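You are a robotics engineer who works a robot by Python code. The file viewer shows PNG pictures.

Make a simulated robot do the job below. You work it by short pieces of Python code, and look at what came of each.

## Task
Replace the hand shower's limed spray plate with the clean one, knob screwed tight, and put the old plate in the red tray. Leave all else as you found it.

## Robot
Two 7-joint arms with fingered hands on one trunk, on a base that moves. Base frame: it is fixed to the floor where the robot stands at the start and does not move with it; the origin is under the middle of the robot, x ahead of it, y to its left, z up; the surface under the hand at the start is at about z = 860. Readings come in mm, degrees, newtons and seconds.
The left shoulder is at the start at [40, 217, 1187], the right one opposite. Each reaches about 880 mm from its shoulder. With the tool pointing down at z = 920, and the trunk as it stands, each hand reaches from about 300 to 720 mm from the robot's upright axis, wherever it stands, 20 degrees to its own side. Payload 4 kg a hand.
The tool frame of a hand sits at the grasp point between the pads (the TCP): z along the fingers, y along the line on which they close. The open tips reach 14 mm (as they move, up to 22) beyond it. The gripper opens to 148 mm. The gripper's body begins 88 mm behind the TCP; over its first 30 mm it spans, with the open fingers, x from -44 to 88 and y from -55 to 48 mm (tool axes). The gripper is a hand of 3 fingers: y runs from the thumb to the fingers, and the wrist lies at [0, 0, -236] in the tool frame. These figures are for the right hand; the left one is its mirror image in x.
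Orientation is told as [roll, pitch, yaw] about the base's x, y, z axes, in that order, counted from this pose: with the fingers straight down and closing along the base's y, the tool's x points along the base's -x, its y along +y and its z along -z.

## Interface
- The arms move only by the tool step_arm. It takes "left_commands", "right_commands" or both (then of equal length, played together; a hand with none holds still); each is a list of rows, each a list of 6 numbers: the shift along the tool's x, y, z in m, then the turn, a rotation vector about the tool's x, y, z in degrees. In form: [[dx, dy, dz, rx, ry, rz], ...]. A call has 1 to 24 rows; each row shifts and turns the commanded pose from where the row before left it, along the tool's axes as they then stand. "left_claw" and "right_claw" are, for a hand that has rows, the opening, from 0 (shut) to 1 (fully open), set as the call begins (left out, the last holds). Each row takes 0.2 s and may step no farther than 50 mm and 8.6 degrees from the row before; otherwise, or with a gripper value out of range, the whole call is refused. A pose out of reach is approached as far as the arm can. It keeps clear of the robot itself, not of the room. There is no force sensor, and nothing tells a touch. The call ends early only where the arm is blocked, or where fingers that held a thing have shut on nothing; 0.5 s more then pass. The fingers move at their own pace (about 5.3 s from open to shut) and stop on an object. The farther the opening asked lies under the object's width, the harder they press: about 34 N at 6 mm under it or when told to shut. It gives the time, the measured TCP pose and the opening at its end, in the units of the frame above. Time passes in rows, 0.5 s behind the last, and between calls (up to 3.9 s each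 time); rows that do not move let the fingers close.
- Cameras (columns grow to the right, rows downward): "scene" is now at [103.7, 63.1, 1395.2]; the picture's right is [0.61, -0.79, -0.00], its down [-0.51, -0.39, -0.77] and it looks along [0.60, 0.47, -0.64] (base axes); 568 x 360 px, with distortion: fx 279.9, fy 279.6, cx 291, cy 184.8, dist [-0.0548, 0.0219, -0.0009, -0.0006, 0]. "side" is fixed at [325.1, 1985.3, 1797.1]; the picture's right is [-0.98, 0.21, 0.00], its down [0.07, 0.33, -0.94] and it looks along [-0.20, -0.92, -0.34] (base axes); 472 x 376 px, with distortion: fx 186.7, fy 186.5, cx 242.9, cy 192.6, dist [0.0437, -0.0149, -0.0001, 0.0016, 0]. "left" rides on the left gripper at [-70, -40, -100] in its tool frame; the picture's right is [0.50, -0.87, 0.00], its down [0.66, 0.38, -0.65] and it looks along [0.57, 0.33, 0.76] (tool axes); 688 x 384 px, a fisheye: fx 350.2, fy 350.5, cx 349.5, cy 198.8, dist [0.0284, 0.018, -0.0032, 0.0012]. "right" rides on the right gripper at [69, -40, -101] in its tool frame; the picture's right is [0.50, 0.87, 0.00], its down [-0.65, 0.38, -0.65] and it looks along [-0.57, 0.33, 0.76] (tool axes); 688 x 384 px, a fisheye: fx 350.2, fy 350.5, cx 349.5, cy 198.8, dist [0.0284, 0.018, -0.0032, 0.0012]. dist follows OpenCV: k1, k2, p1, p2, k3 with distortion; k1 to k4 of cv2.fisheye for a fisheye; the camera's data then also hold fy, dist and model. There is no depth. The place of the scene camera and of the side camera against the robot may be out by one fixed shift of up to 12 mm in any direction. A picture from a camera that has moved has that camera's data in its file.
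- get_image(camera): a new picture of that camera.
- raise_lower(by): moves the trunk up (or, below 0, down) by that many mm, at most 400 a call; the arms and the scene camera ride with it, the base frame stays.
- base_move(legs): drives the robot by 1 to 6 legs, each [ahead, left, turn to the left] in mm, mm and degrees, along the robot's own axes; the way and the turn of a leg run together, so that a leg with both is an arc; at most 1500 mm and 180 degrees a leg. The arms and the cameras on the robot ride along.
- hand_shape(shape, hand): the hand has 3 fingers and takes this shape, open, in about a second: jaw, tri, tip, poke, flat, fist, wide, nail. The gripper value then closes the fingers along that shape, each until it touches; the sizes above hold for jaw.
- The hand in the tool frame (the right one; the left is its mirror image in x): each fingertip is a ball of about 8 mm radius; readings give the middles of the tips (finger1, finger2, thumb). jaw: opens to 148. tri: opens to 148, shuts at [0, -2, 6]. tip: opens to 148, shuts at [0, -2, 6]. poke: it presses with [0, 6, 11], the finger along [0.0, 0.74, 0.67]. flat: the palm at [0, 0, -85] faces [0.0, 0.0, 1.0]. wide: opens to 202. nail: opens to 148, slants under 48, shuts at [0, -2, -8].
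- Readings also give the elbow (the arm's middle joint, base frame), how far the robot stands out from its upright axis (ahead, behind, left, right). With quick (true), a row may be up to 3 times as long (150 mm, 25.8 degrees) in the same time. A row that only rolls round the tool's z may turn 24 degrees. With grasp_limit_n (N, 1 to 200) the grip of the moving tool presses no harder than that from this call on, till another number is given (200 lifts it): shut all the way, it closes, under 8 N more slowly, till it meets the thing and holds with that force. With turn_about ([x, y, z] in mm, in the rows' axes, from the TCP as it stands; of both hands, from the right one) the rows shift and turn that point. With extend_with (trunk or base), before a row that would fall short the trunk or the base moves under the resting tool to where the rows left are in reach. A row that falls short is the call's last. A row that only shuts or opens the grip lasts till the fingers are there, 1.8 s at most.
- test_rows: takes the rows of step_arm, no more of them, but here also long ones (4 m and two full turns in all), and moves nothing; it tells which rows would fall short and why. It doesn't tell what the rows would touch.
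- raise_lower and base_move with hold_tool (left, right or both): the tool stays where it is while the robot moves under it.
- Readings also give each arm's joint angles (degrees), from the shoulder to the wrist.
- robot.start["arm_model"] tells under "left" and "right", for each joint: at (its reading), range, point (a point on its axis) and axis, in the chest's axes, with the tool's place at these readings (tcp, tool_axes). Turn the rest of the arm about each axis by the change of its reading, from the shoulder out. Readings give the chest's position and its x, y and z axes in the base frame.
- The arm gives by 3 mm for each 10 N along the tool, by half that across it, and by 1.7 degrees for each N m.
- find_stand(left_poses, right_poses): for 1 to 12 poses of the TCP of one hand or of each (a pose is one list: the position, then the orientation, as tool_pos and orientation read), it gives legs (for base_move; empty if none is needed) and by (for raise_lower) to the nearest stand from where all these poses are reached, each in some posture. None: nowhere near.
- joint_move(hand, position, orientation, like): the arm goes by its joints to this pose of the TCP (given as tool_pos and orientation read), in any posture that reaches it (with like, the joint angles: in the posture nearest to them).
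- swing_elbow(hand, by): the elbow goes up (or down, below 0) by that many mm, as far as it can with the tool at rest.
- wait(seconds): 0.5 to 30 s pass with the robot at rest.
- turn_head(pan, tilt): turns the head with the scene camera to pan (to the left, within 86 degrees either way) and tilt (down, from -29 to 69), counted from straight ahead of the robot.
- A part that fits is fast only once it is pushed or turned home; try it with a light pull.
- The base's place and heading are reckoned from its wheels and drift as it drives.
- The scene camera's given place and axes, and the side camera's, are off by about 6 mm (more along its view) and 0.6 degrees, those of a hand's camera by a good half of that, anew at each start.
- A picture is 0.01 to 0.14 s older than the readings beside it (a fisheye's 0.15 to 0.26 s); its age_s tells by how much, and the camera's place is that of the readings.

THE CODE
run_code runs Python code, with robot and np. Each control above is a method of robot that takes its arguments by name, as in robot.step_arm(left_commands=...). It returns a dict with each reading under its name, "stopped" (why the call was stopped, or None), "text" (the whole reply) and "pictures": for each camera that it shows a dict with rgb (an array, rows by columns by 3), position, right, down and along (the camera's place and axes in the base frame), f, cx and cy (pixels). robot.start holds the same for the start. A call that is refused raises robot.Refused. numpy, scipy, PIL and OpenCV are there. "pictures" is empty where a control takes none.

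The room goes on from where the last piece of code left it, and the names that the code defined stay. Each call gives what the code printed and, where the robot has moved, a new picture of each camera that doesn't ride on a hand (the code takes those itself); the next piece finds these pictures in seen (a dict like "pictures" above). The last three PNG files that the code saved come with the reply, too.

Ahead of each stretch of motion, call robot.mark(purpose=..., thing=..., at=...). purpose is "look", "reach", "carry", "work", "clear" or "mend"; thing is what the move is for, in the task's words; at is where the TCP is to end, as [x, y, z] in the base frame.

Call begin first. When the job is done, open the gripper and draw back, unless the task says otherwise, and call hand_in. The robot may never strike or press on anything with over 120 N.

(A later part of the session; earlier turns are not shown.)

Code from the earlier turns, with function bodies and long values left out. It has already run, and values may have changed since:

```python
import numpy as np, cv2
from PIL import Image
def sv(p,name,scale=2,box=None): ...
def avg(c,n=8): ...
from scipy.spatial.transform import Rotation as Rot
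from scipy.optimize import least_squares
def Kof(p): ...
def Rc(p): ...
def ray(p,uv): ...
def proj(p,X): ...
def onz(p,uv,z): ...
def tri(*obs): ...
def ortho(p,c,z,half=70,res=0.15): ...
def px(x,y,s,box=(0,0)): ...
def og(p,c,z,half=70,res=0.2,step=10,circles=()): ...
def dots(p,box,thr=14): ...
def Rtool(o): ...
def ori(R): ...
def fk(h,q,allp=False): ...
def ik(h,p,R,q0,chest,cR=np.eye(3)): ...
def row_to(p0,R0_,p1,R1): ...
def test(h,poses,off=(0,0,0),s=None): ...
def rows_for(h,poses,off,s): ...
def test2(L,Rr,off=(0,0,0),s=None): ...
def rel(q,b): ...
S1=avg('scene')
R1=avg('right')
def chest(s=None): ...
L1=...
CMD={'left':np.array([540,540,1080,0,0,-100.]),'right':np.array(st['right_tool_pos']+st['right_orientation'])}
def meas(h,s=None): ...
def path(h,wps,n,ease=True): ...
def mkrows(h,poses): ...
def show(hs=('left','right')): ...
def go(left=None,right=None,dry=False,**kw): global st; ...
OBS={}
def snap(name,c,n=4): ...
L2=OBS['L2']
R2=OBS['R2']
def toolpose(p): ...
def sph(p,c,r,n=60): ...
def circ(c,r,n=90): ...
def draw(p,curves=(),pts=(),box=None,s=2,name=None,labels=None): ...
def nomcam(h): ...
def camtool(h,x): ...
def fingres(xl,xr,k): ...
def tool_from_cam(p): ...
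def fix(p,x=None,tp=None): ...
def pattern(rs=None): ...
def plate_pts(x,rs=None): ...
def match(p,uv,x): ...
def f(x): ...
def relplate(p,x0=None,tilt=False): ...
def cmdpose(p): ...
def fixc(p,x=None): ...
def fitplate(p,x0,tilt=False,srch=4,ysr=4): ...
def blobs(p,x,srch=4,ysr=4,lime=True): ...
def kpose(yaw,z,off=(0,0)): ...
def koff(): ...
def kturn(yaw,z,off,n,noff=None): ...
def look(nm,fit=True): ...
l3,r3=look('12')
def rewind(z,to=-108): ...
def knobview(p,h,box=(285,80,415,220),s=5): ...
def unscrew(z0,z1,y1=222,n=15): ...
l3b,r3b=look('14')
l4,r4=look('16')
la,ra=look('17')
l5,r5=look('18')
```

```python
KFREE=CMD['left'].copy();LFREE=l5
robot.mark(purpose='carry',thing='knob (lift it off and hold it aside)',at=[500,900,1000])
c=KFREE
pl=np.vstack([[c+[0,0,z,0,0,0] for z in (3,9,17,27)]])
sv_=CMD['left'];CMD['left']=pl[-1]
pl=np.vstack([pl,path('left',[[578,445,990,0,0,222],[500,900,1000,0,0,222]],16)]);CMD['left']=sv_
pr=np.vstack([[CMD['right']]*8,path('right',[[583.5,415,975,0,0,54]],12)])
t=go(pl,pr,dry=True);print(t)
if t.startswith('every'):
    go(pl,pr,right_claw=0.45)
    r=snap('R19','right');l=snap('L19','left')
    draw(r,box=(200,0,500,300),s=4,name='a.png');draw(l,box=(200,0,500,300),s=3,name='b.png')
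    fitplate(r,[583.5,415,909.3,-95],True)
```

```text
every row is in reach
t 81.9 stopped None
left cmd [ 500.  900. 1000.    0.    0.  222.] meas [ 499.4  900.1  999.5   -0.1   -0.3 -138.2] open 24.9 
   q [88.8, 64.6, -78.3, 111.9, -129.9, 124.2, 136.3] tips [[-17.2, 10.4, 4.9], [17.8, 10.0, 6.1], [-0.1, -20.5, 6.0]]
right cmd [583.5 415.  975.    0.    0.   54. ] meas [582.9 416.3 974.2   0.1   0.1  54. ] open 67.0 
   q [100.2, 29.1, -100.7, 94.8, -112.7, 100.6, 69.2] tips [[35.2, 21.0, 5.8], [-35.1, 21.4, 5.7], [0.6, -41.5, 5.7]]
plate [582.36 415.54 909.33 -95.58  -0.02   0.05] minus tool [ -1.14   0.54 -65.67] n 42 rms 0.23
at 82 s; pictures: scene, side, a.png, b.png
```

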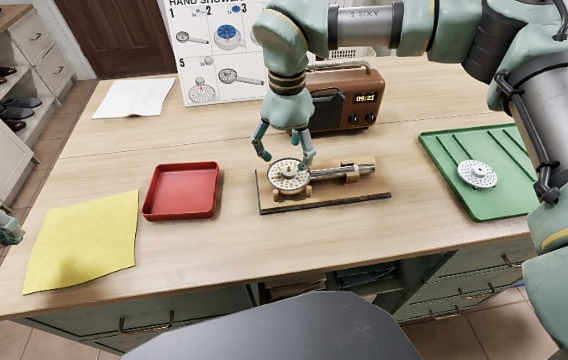

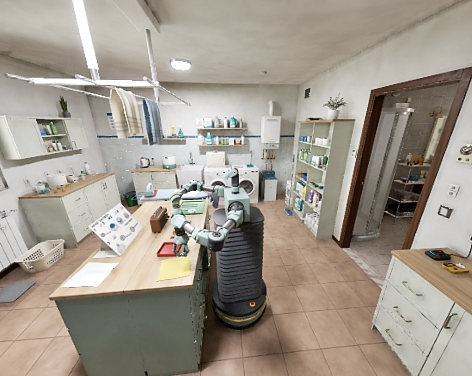

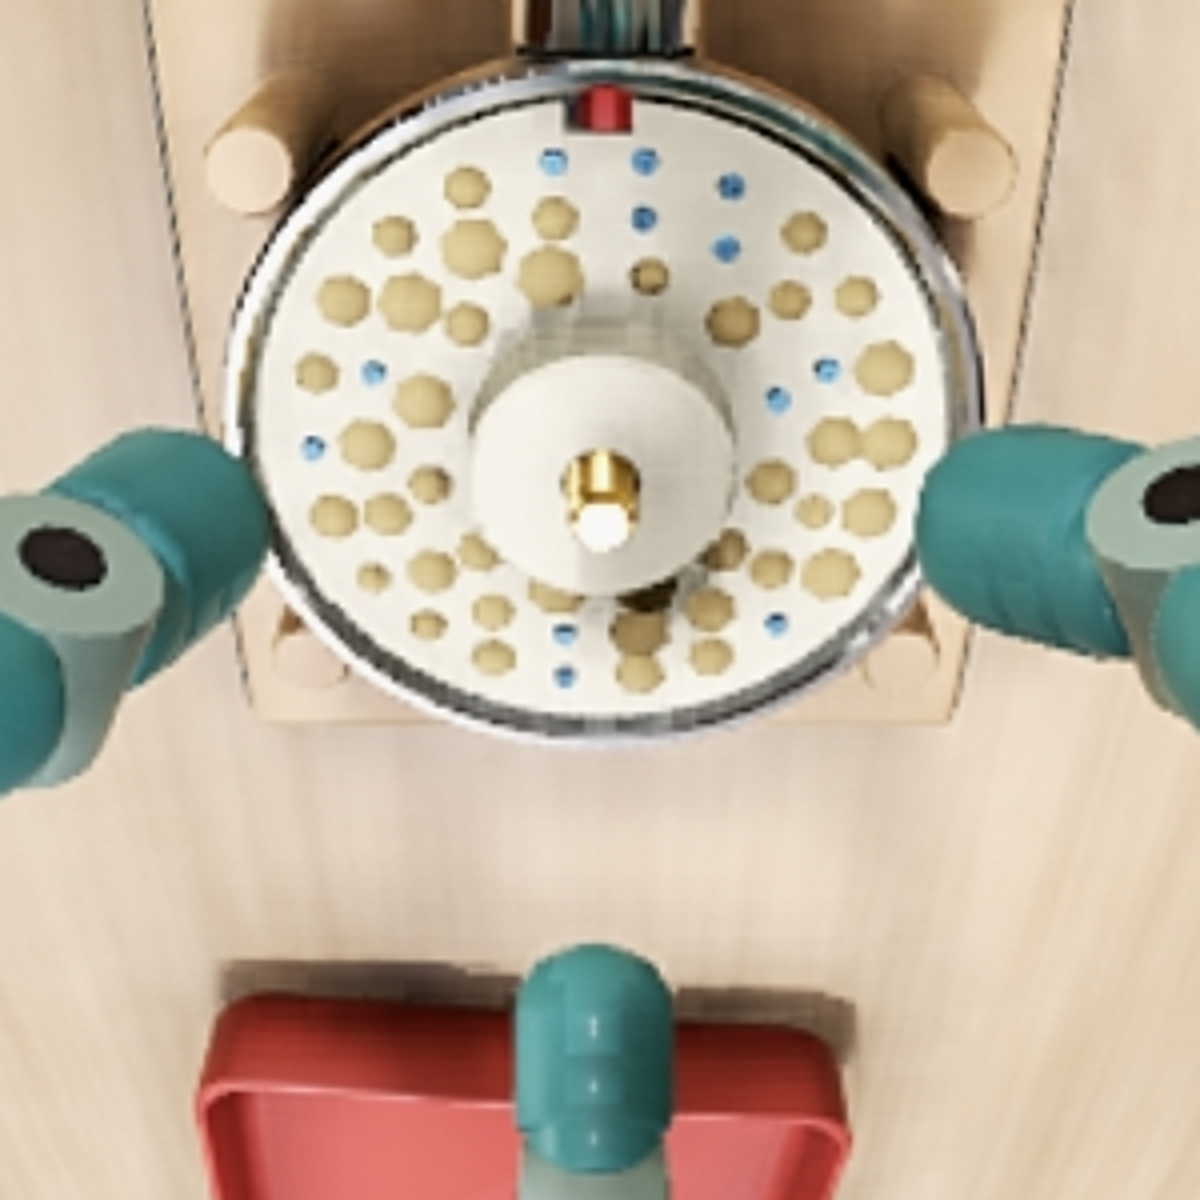

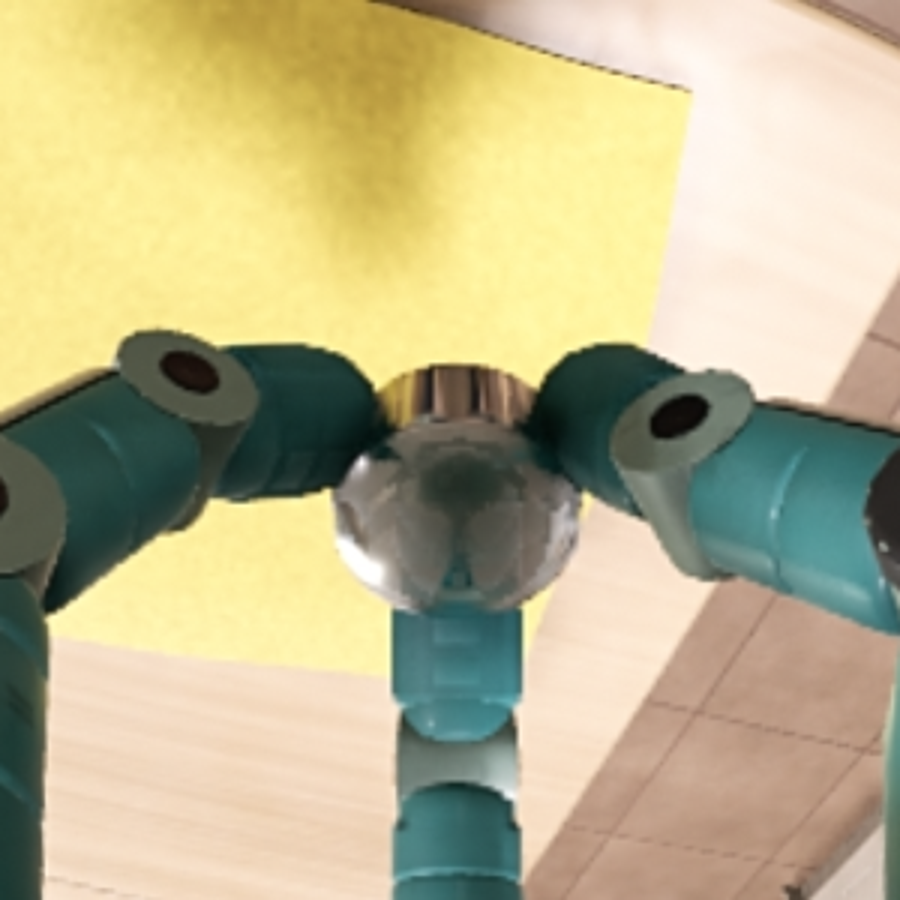

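```python
R19=OBS['R19'];H2=R19['fit'].copy()
robot.mark(purpose='reach',thing='limed spray plate',at=[float(H2[0]),float(H2[1]),924])
go(right=path('right',[[H2[0],H2[1],926.5,0,0,54]],7),right_claw=0.32)
r=snap('R20','right');x=fitplate(r,H2,True)
def plateview(p,x,name,box=(180,0,520,320),s=4,extra=()):
    q=fixc(p);T,Rt=cmdpose(p)
    Rp=Rot.from_euler('zyx',[x[3],x[5] if len(x)>4 else 0,x[4] if len(x)>4 else 0],degrees=True).as_matrix()
    C=lambda z,r:circ([0,0,z],r)@Rp.T+x[:3]
    return draw(q,[C(-.4,16.5),C(11.6,16.5),C(11.6,4.75),C(-.4,43.5)]+[sph(q,T+Rt@np.array(t),8) for t in p['st'][p['cam']+'_fingertips']]+list(extra),box=box,s=s,name=name)
plateview(r,x,'a.png');plateview(R19,H2,'b.png',box=(240,0,460,200),s=6);
```

```text
t 83.9 stopped None
right cmd [582.36 415.54 926.5    0.     0.    54.  ] meas [583.2 415.8 926.2   0.1   0.1  54. ] open 46.7 
   q [95.0, 29.0, -101.7, 95.1, -115.7, 96.4, 72.0] tips [[27.3, 15.6, 6.3], [-26.5, 15.6, 5.9], [0.7, -31.0, 6.3]]
plate [582.57 416.1  909.13 -95.5   -0.18   0.07] minus tool [  0.21   0.57 -17.37] n 26 rms 0.3
at 84 s; pictures: scene, side, a.png, b.png
```

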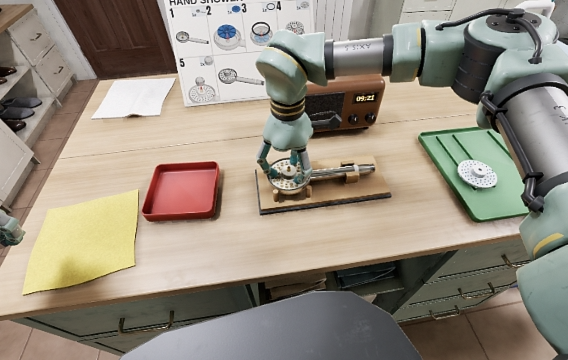

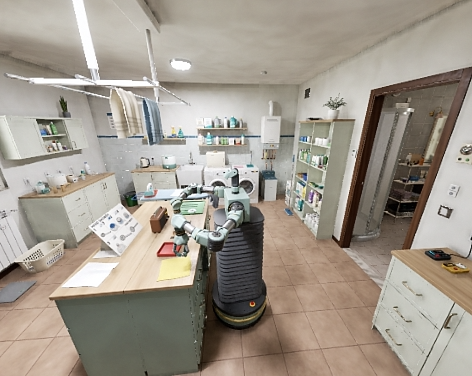

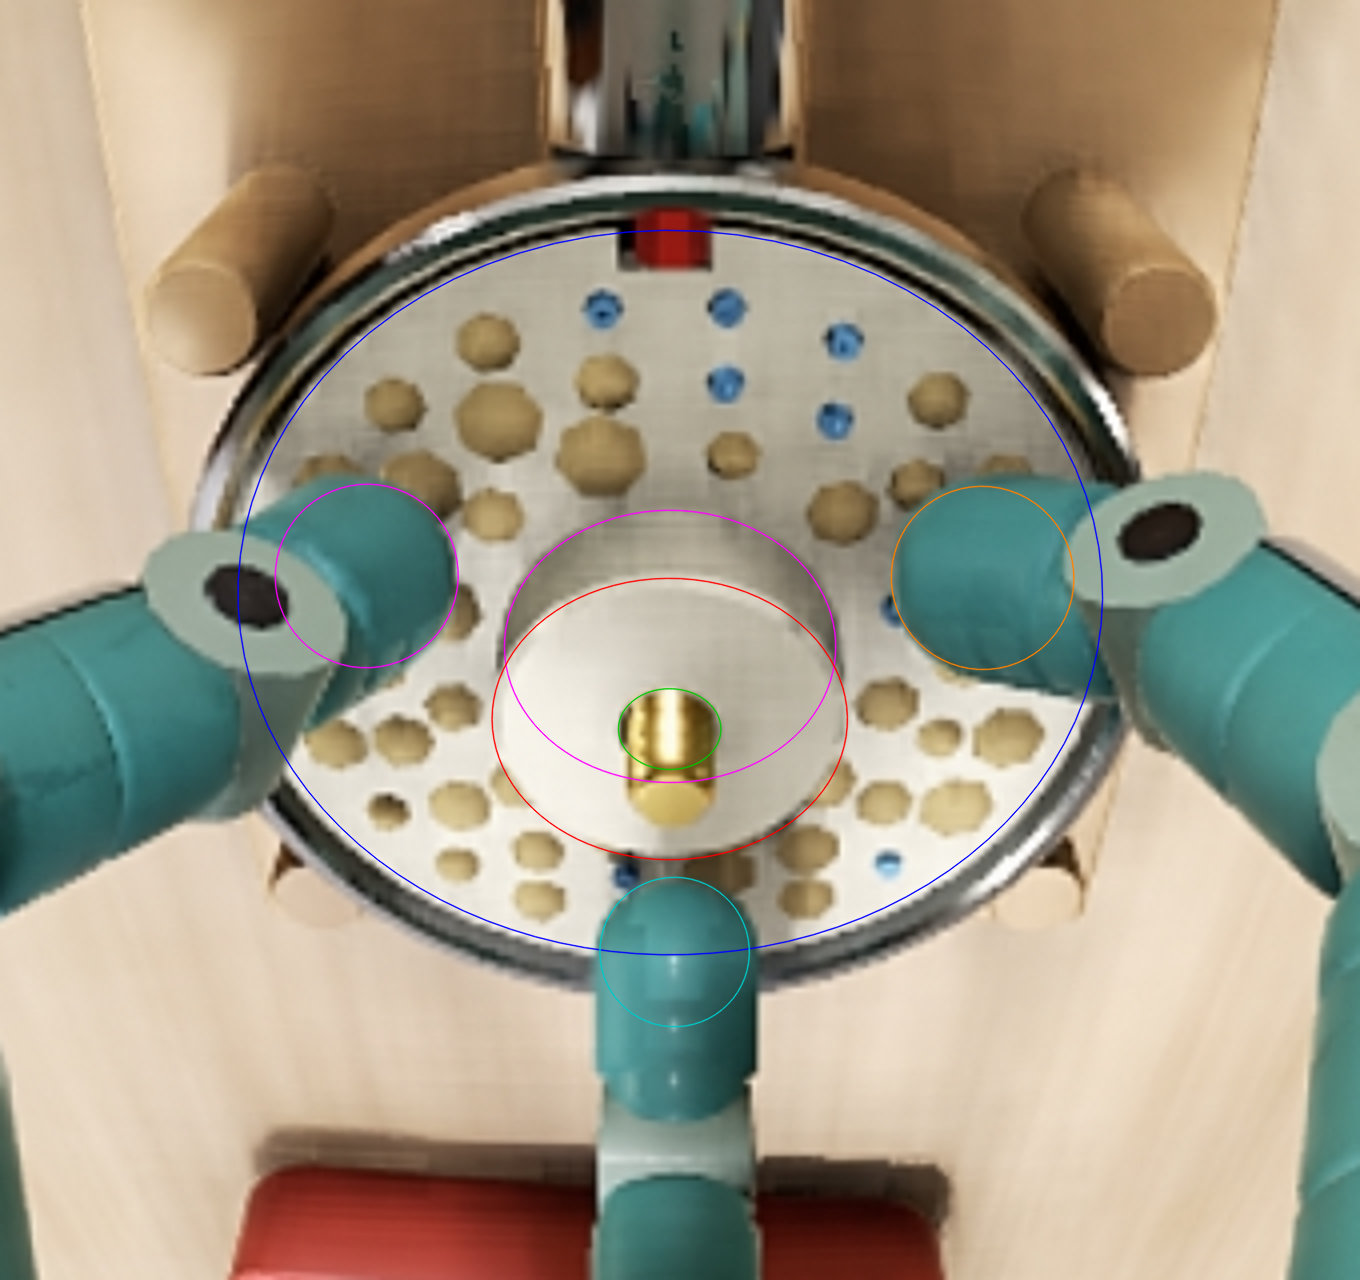

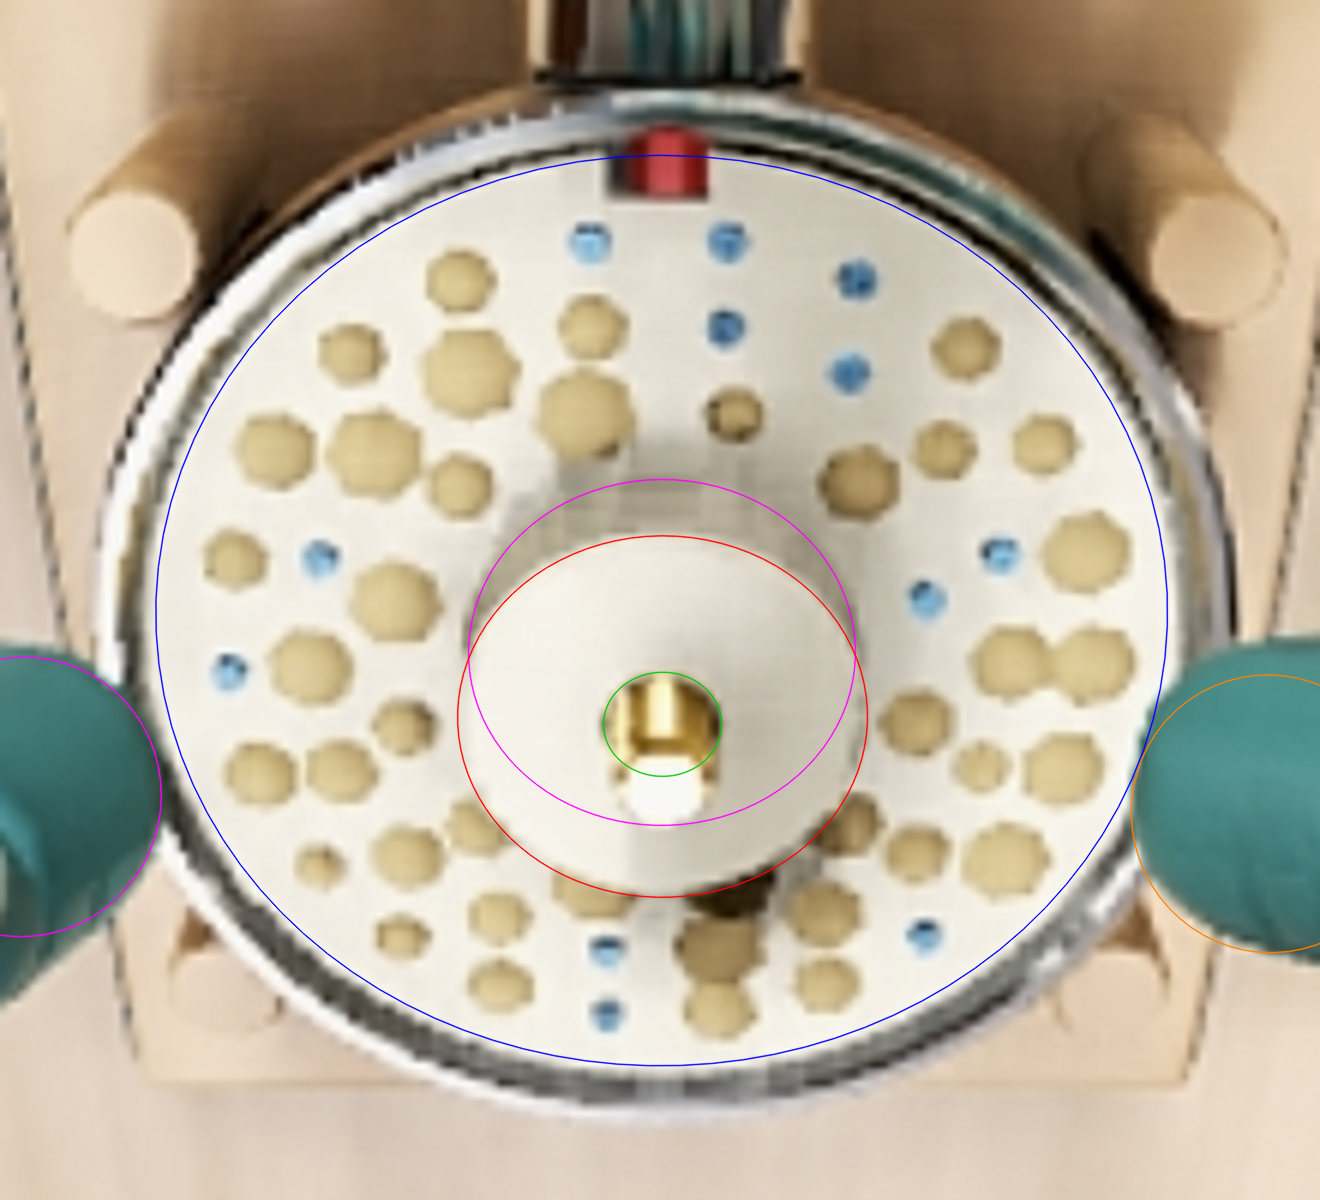

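```python
H3=OBS['R20']['fit'].copy()
g=np.array([H3[0],H3[1]-.1,923.3,0,0,54])
go(right=[g+[0,0,1,0,0,0],g])
go(right=[g]*5,right_claw=0.0,grasp_limit_n=12)
r=snap('R21','right');x=fitplate(r,H3,True);plateview(r,x,'a.png',s=3)
robot.mark(purpose='carry',thing='limed spray plate (to the red tray)',at=[632,655,882])
go(right=[g+[0,0,z,0,0,0] for z in (1.5,4,7,11)])
r=snap('R22','right');x=fitplate(r,H3+[0,0,11,0,0,0],True);plateview(r,x,'b.png',s=3);
```

```text
t 84.4 stopped None
right cmd [582.57 416.   923.3    0.     0.    54.  ] meas [583.  416.2 925.8   0.1   0.   54. ] open 46.3 
   q [94.9, 29.0, -101.6, 95.1, -115.8, 96.2, 72.0] tips [[27.3, 15.6, 6.3], [-26.5, 15.6, 5.9], [0.7, -31.0, 6.3]]
t 86.5 stopped None
right cmd [582.57 416.   923.3    0.     0.    54.  ] meas [583.2 417.3 924.7  -0.2   0.1  53.9] open 30.8 
   q [94.8, 28.9, -101.7, 95.0, -116.0, 96.2, 72.1] tips [[18.4, 12.2, 5.4], [-18.3, 9.9, 5.6], [-0.1, -22.4, 5.2]]
plate [581.78 415.92 907.55 -95.36   0.03   0.42] minus tool [ -0.79  -0.09 -15.75] n 20 rms 0.26
t 88.0 stopped None
right cmd [582.57 416.   934.3    0.     0.    54.  ] meas [582.2 416.9 933.9   0.1   0.1  54. ] open 30.6 
   q [95.8, 29.0, -101.5, 95.2, -115.3, 97.0, 71.7] tips [[19.2, 11.1, 5.1], [-18.4, 10.9, 5.6], [-0.1, -21.9, 6.2]]
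plate [581.82 415.64 918.31 -94.29   0.23   0.35] minus tool [ -0.75  -0.36 -15.99] n 19 rms 0.19
at 88 s; pictures: scene, side, a.png, b.png
```

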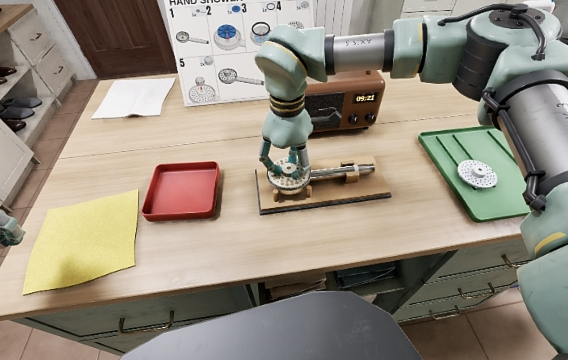

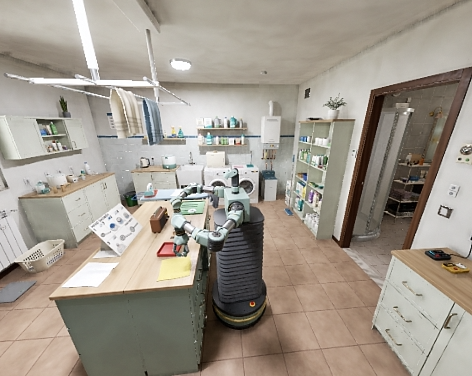

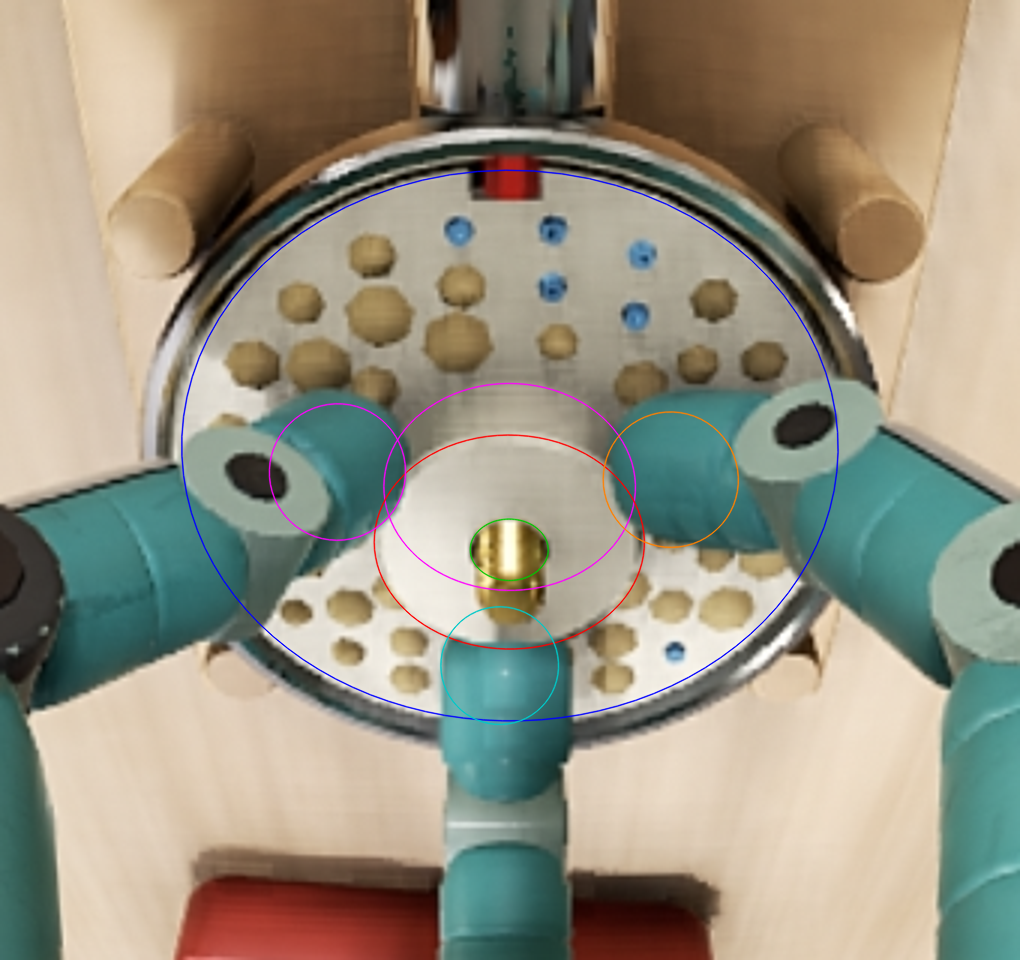

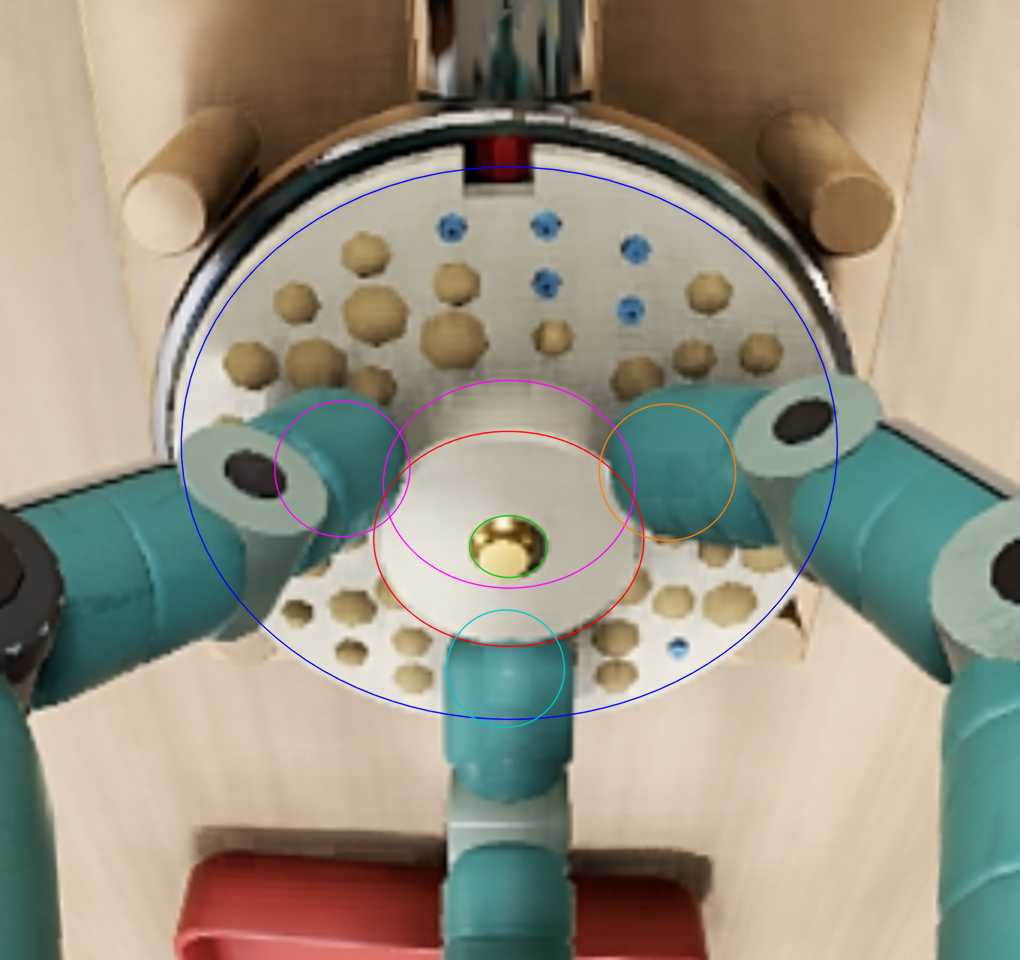

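```python
print(tri((fix(L1),px(523,304,2)),(fixc(L2),px(767,507,2))),tri((fix(L1),px(665,471,2)),(fixc(L2),px(878,631,2))),tri((fix(L1),px(772,178,2)),(fixc(L2),px(1055,388,2))))
Image.fromarray(np.hstack([og(fix(L1),(635,660),886,half=110,res=.3,step=20),og(S1,(635,660),886,half=110,res=.3,step=20)])).save('c.png')
cs=np.array([onz(fix(L1),px(*u,2),886) for u in [(523,304),(772,178),(880,383),(665,471)]]);print(cs,cs.mean(0))
print('table z', tri((fix(L1),px(441,133,2)),(S1,px(100,290,10,(245,140)))), tri((fixc(R2),px(667,204,2)),(S1,px(1455,570,10,(245,140)))))
TR=cs.mean(0)[:2]+[-5,-5]
c=CMD['right'].copy()
pr=np.array([c+[0,0,z,0,0,0] for z in (4,10,17,25)])
CMD['right']=pr[-1];pr=np.vstack([pr,path('right',[[585,430,980,0,0,54],[TR[0]-14,TR[1]-70,975,0,0,54],[TR[0],TR[1],935,0,0,54]],13)]);CMD['right']=c
t=go(right=pr,dry=True);print(t,pr)
if t.startswith('every'):
    go(right=pr)
    r=snap('R23','right');x=fitplate(r,[*TR,919,-94.3],True);draw(r,name='a.png')
    S2=avg('scene');sv(S2,'b.png',10,(245,140,400,225))
```

```text
(array([691. , 573.5, 877.6]), [array([-0.,  0.]), array([ 0., -0.])]) (array([719.3, 716.7, 877.2]), [array([-0.4,  0.4]), array([ 0.4, -0.4])]) (array([548.4, 599.7, 883.6]), [array([-0.3,  0.3]), array([ 0.3, -0.4])])
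[[685.44 571.02 886.  ]
 [547.54 598.64 886.  ]
 [572.66 734.43 886.  ]
 [711.89 709.74 886.  ]] [629.38 653.46 886.  ]
table z (array([647.7, 484.7, 881. ]), [array([1.5, 2. ]), array([ 1., -0.])]) (array([492.3, 198.5, 866.1]), [array([-0.2,  0.2]), array([0.1, 0.1])])
every row is in reach [[582.57 416.   938.3    0.     0.    54.  ]
 [582.57 416.   944.3    0.     0.    54.  ]
 [582.57 416.   951.3    0.     0.    54.  ]
 [582.57 416.   959.3    0.     0.    54.  ]
 [583.65 422.21 972.14   0.     0.    54.  ]
 [585.34 431.99 980.     0.     0.    54.  ]
 [587.86 446.82 979.9    0.     0.    54.  ]
 [591.17 466.66 979.6    0.     0.    54.  ]
 [595.16 490.65 979.04   0.     0.    54.  ]
 [599.6  517.14 978.2    0.     0.    54.  ]
 [604.2  543.97 977.07   0.     0.    54.  ]
 [608.61 568.86 975.67   0.     0.    54.  ]
 [612.61 590.26 972.76   0.     0.    54.  ]
 [616.29 609.14 964.25   0.     0.    54.  ]
 [619.57 625.38 953.3    0.     0.    54.  ]
 [622.3  638.61 942.95   0.     0.    54.  ]
 [624.38 648.46 935.     0.     0.    54.  ]]
t 92.0 stopped None
right cmd [624.38 648.46 935.     0.     0.    54.  ] meas [624.9 650.2 936.1   0.1   0.2  54. ] open 29.5 
   q [93.5, -9.7, -100.7, 52.0, -111.1, 100.1, 65.8] tips [[19.7, 11.0, 6.4], [-18.4, 9.5, 5.3], [-0.1, -21.9, 6.2]]
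plate [623.93 648.34 918.7  -95.42   0.21   0.18] minus tool [ -0.45  -0.12 -16.3 ] n 22 rms 0.27
at 92 s; pictures: scene, side, c.png, a.png, b.png
```

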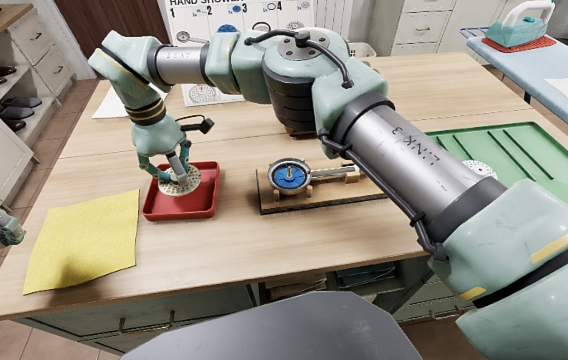

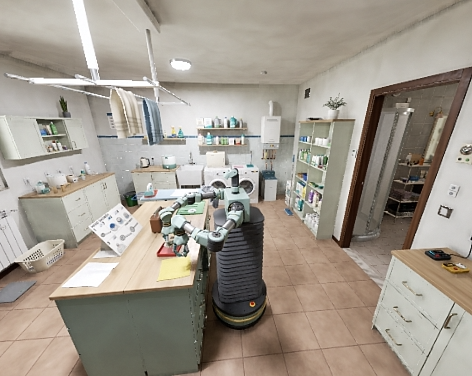

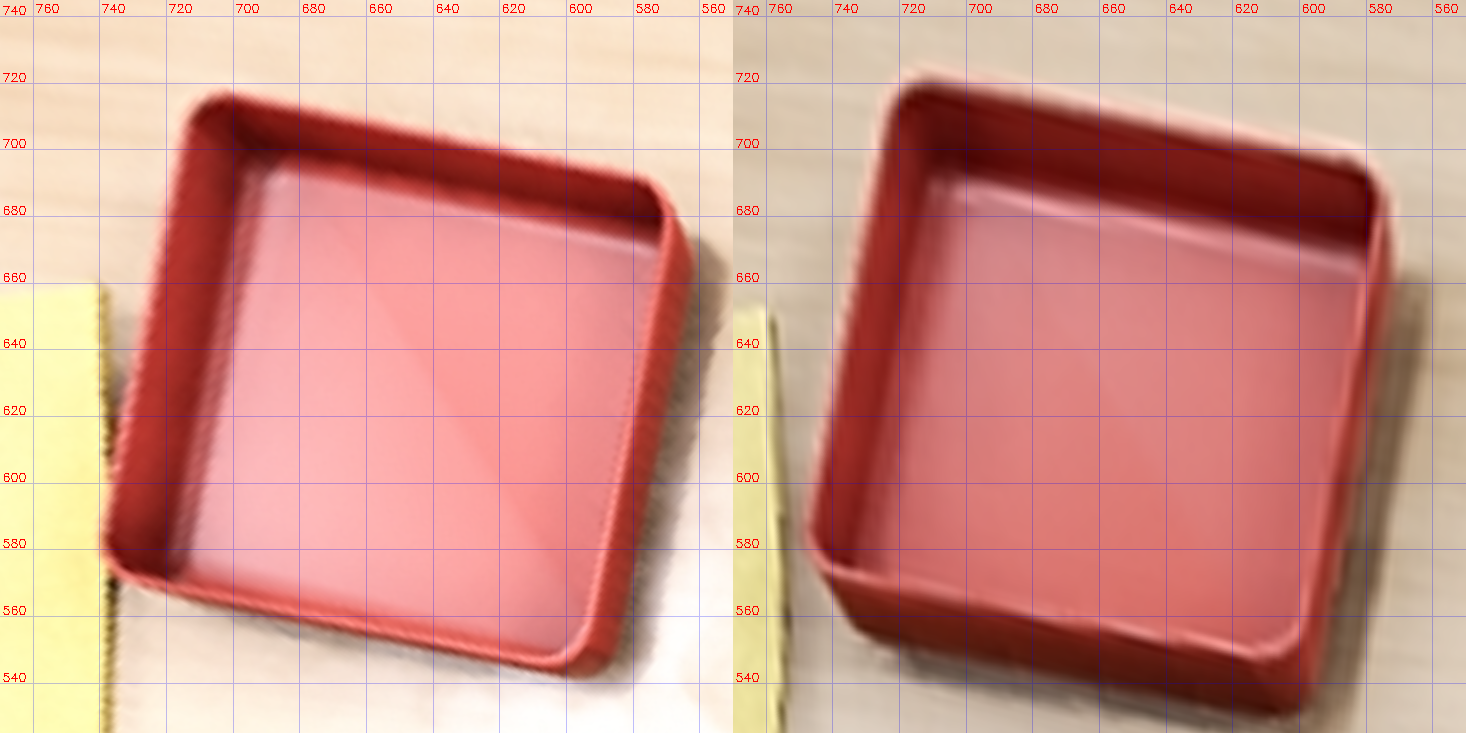

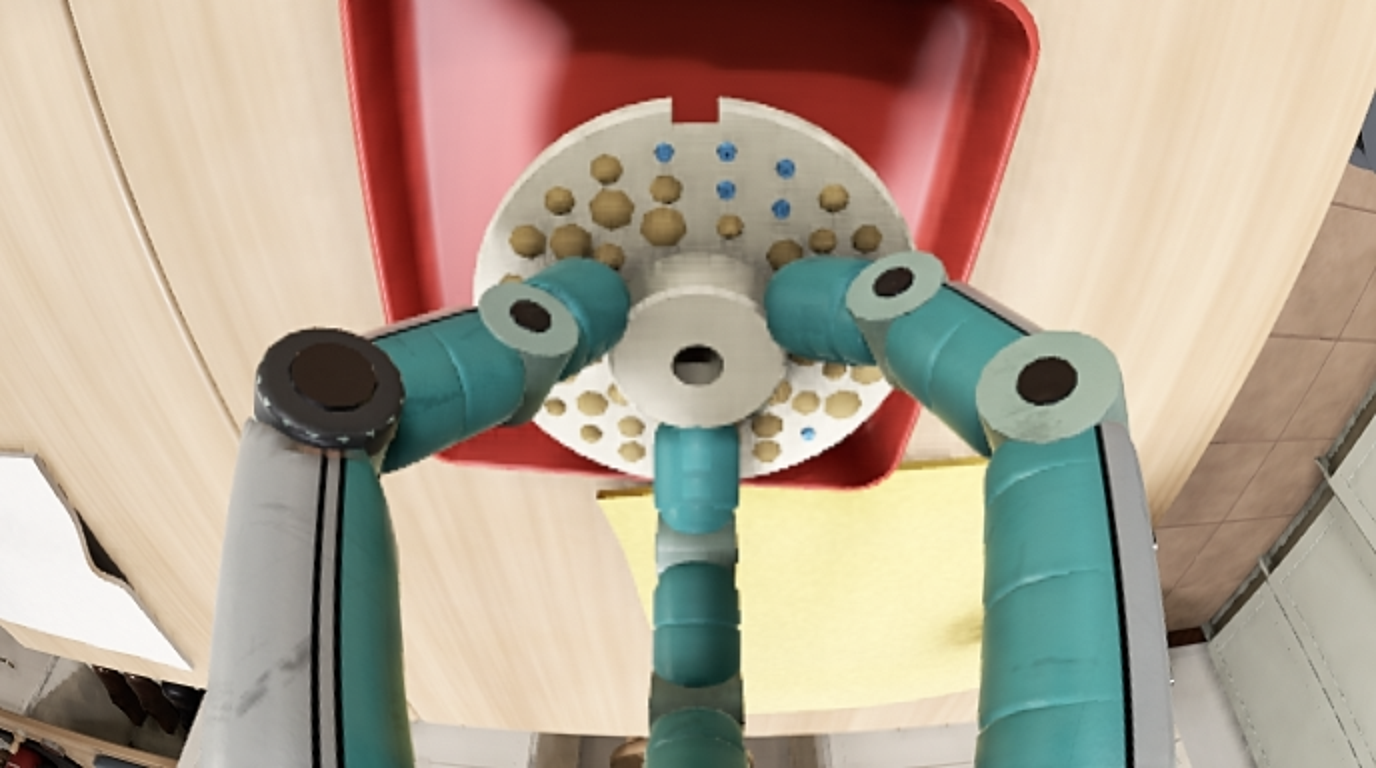

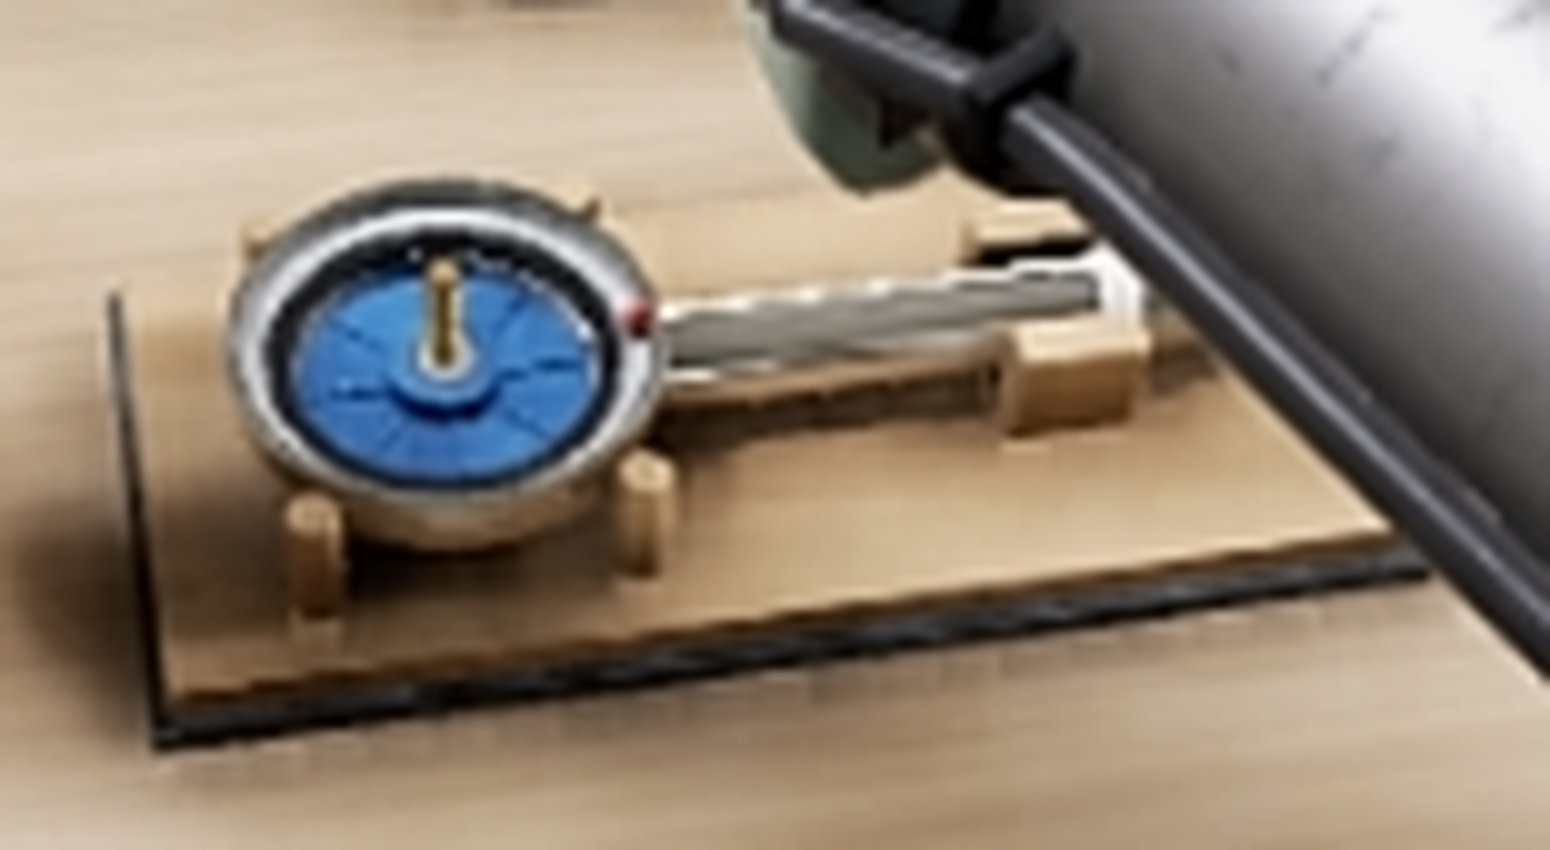

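```python
R23=OBS['R23']
print('cloth',tri((fix(L1),px(765,458,2)),(fixc(R23),px(599,497,2))))
print('rim',tri((fix(L1),px(775,176,2)),(fixc(R23),px(1032,18,2))),tri((fix(L1),px(880,383,2)),(fixc(R23),px(882,481,2))))
print('mat', tri((fix(L1),px(441,133,2)),(fixc(L2),px(967,165,2))))
x=R23['fit']
draw(fixc(R23),[circ(x[:3]+[0,0,-.4],43.5),circ(x[:3]+[0,0,-5.4],44),circ(x[:3]+[0,0,-8.4],44)],box=(280,30,420,110),s=10,name='a.png');
```

```text
cloth (array([674.9, 767. , 854.6]), [array([ 0. , -0.4]), array([-0.3,  0.6])])
rim (array([546.5, 598.4, 883.9]), [array([-1. , -0.7]), array([0.8, 2.4])]) (array([573.8, 737.8, 882.4]), [array([0. , 0.2]), array([ 0.1, -0.4])])
mat (array([556.5, 457.2, 993.2]), [array([  4.4, -71.1]), array([-11. , 100.1])])
at 92 s; pictures: a.png
```

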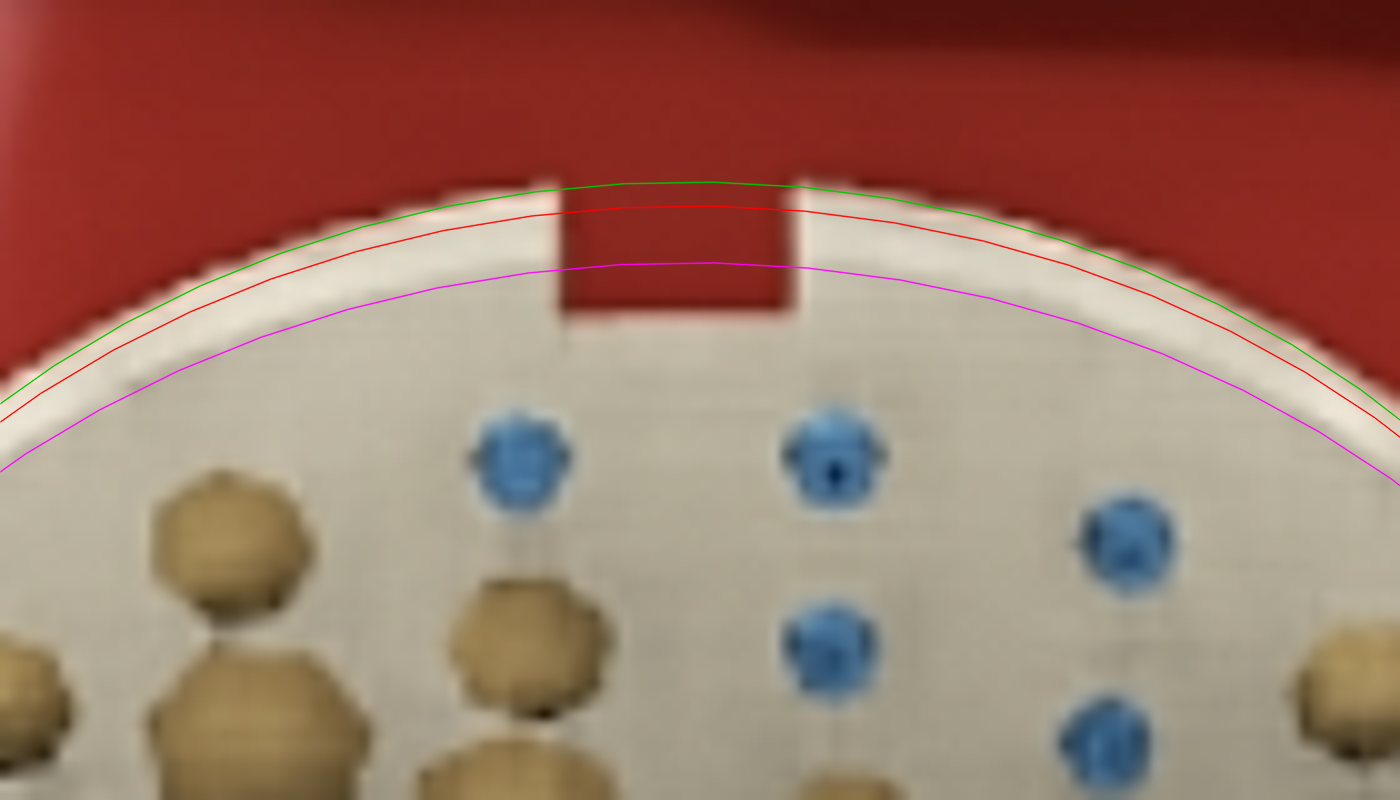

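```python
print('mat',tri((fixc(R2),px(752,641,2)),(fixc(L2),px(968,165,2))))
go(right=path('right',[[TR[0]+2,TR[1]+2,880,0,0,54]],8))
r=snap('R24','right');x=fitplate(r,[TR[0]+2,TR[1]+2,864,-95],True);draw(r,name='a.png');print(tool_from_cam(r)[0])
```

```text
mat (array([525.5, 495.5, 868.2]), [array([-0.9, -0.1]), array([ 1.6, -0.5])])
t 93.9 stopped None
right cmd [626.38 650.46 880.     0.     0.    54.  ] meas [627.  651.2 883.4  -0.2   0.   54. ] open 29.9 
   q [88.0, -11.2, -102.2, 48.3, -112.6, 95.5, 66.2] tips [[19.6, 10.9, 5.2], [-18.4, 9.5, 5.3], [-0.1, -21.9, 6.2]]
plate [625.66 650.34 864.   -95.01  -0.13   0.08] minus tool [ -0.72  -0.12 -16.  ] n 21 rms 0.28
[625.92 652.62 882.51]
at 94 s; pictures: scene, side, a.png
```

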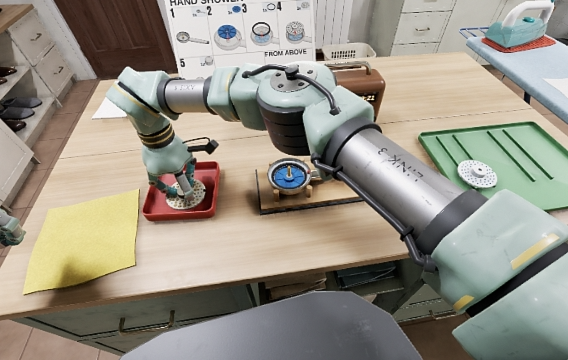

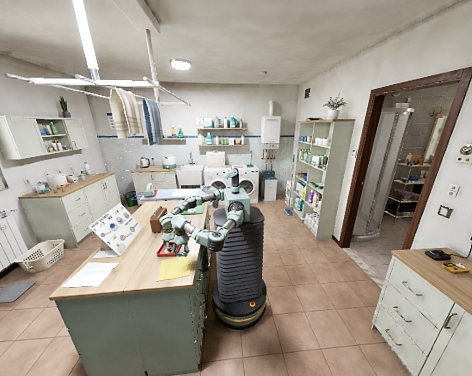

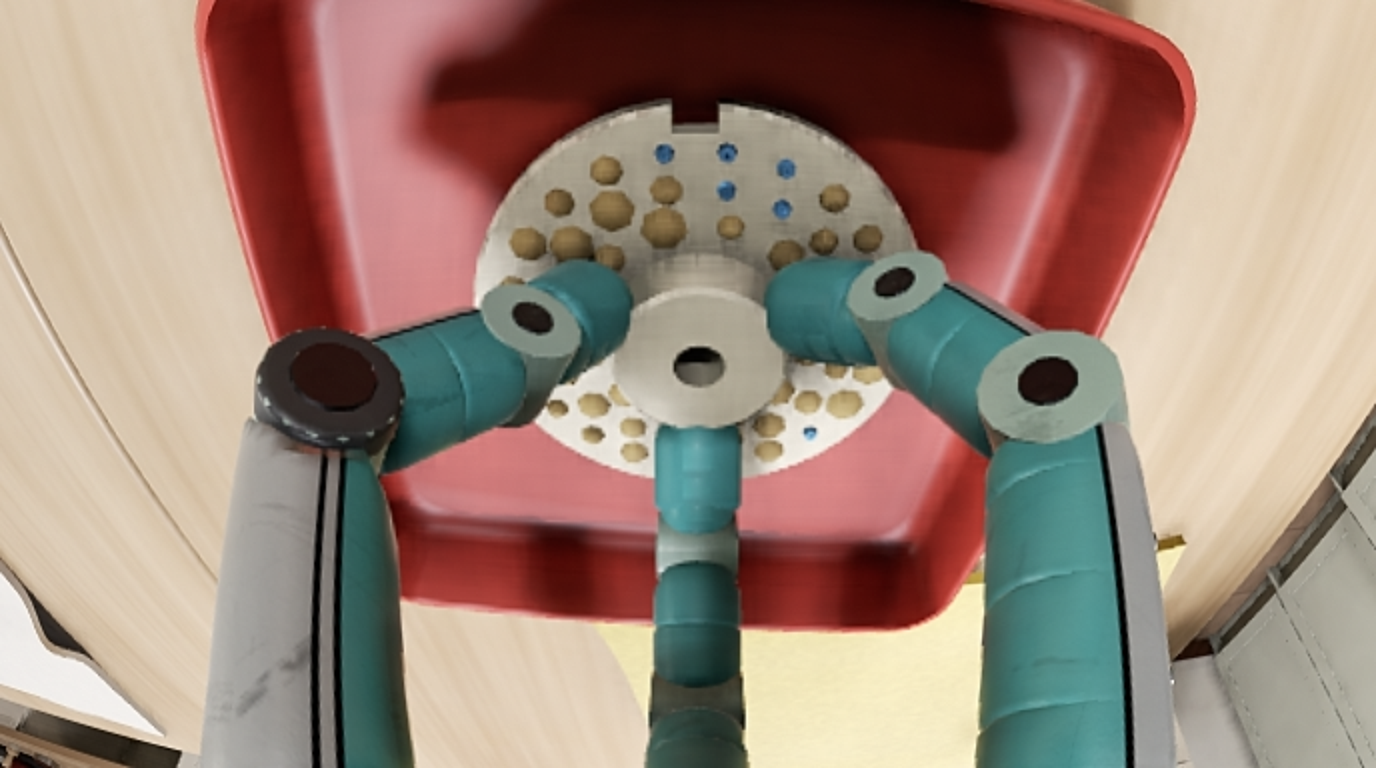

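```python
R1['cam']='right';T,Rt=tool_from_cam(R1);R1['cmd']={'right':np.r_[T,ori(Rt)]}
D=dots(R1,(215,55,310,140),30);q=fixc(R1);x=np.array([487,-33,886,-97.])
for it in range(3):
    i,d=match(q,D,x);ok=d<(3 if it==0 else 1.2)
    x=least_squares(lambda x:(proj(q,plate_pts(x)[i[ok]])-D[ok]).ravel(),x,loss='soft_l1').x
print('clean',x,ok.sum());CL=x
robot.mark(purpose='clear',thing='limed spray plate',at=[float(TR[0]),float(TR[1]),950])
c=CMD['right'].copy()
pr=np.array([c+[0,0,z,0,0,0] for z in (2,3,3,4,10,22)])
CMD['right']=pr[-1];pr=np.vstack([pr,path('right',[[c[0]-5,c[1]-25,955,0,0,54],[582.6,416,978,0,0,54]],11)]);CMD['right']=c
go(right=pr,right_claw=0.42)
r=snap('R25','right')
H=H3[:3]
def headview(p,H,name,box=(230,0,470,210),s=6,yaw=-96.3):
    u=np.array([np.cos(np.radians(yaw)),np.sin(np.radians(yaw)),0])
    return draw(fixc(p),[circ(H+[0,0,21.6],3),circ(H+[0,0,0],45.3),circ(H+[0,0,0],49.5),circ(H+[0,0,-8],4),np.array([H+30*u,H+60*u])],box=box,s=s,name=name)
headview(r,H,'a.png');headview(R19,H2[:3],'b.png');
```

```text
clean [492.98 -31.84 873.24 -96.36] 52
t 97.9 stopped None
right cmd [582.6 416.  978.    0.    0.   54. ] meas [582.6 417.1 976.9   0.    0.   54. ] open 62.0 
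   q [101.3, 28.9, -101.7, 95.2, -111.5, 99.7, 69.8] tips [[34.9, 19.6, 5.7], [-33.7, 19.1, 6.7], [0.0, -39.6, 6.2]]
at 98 s; pictures: scene, side, a.png, b.png
```

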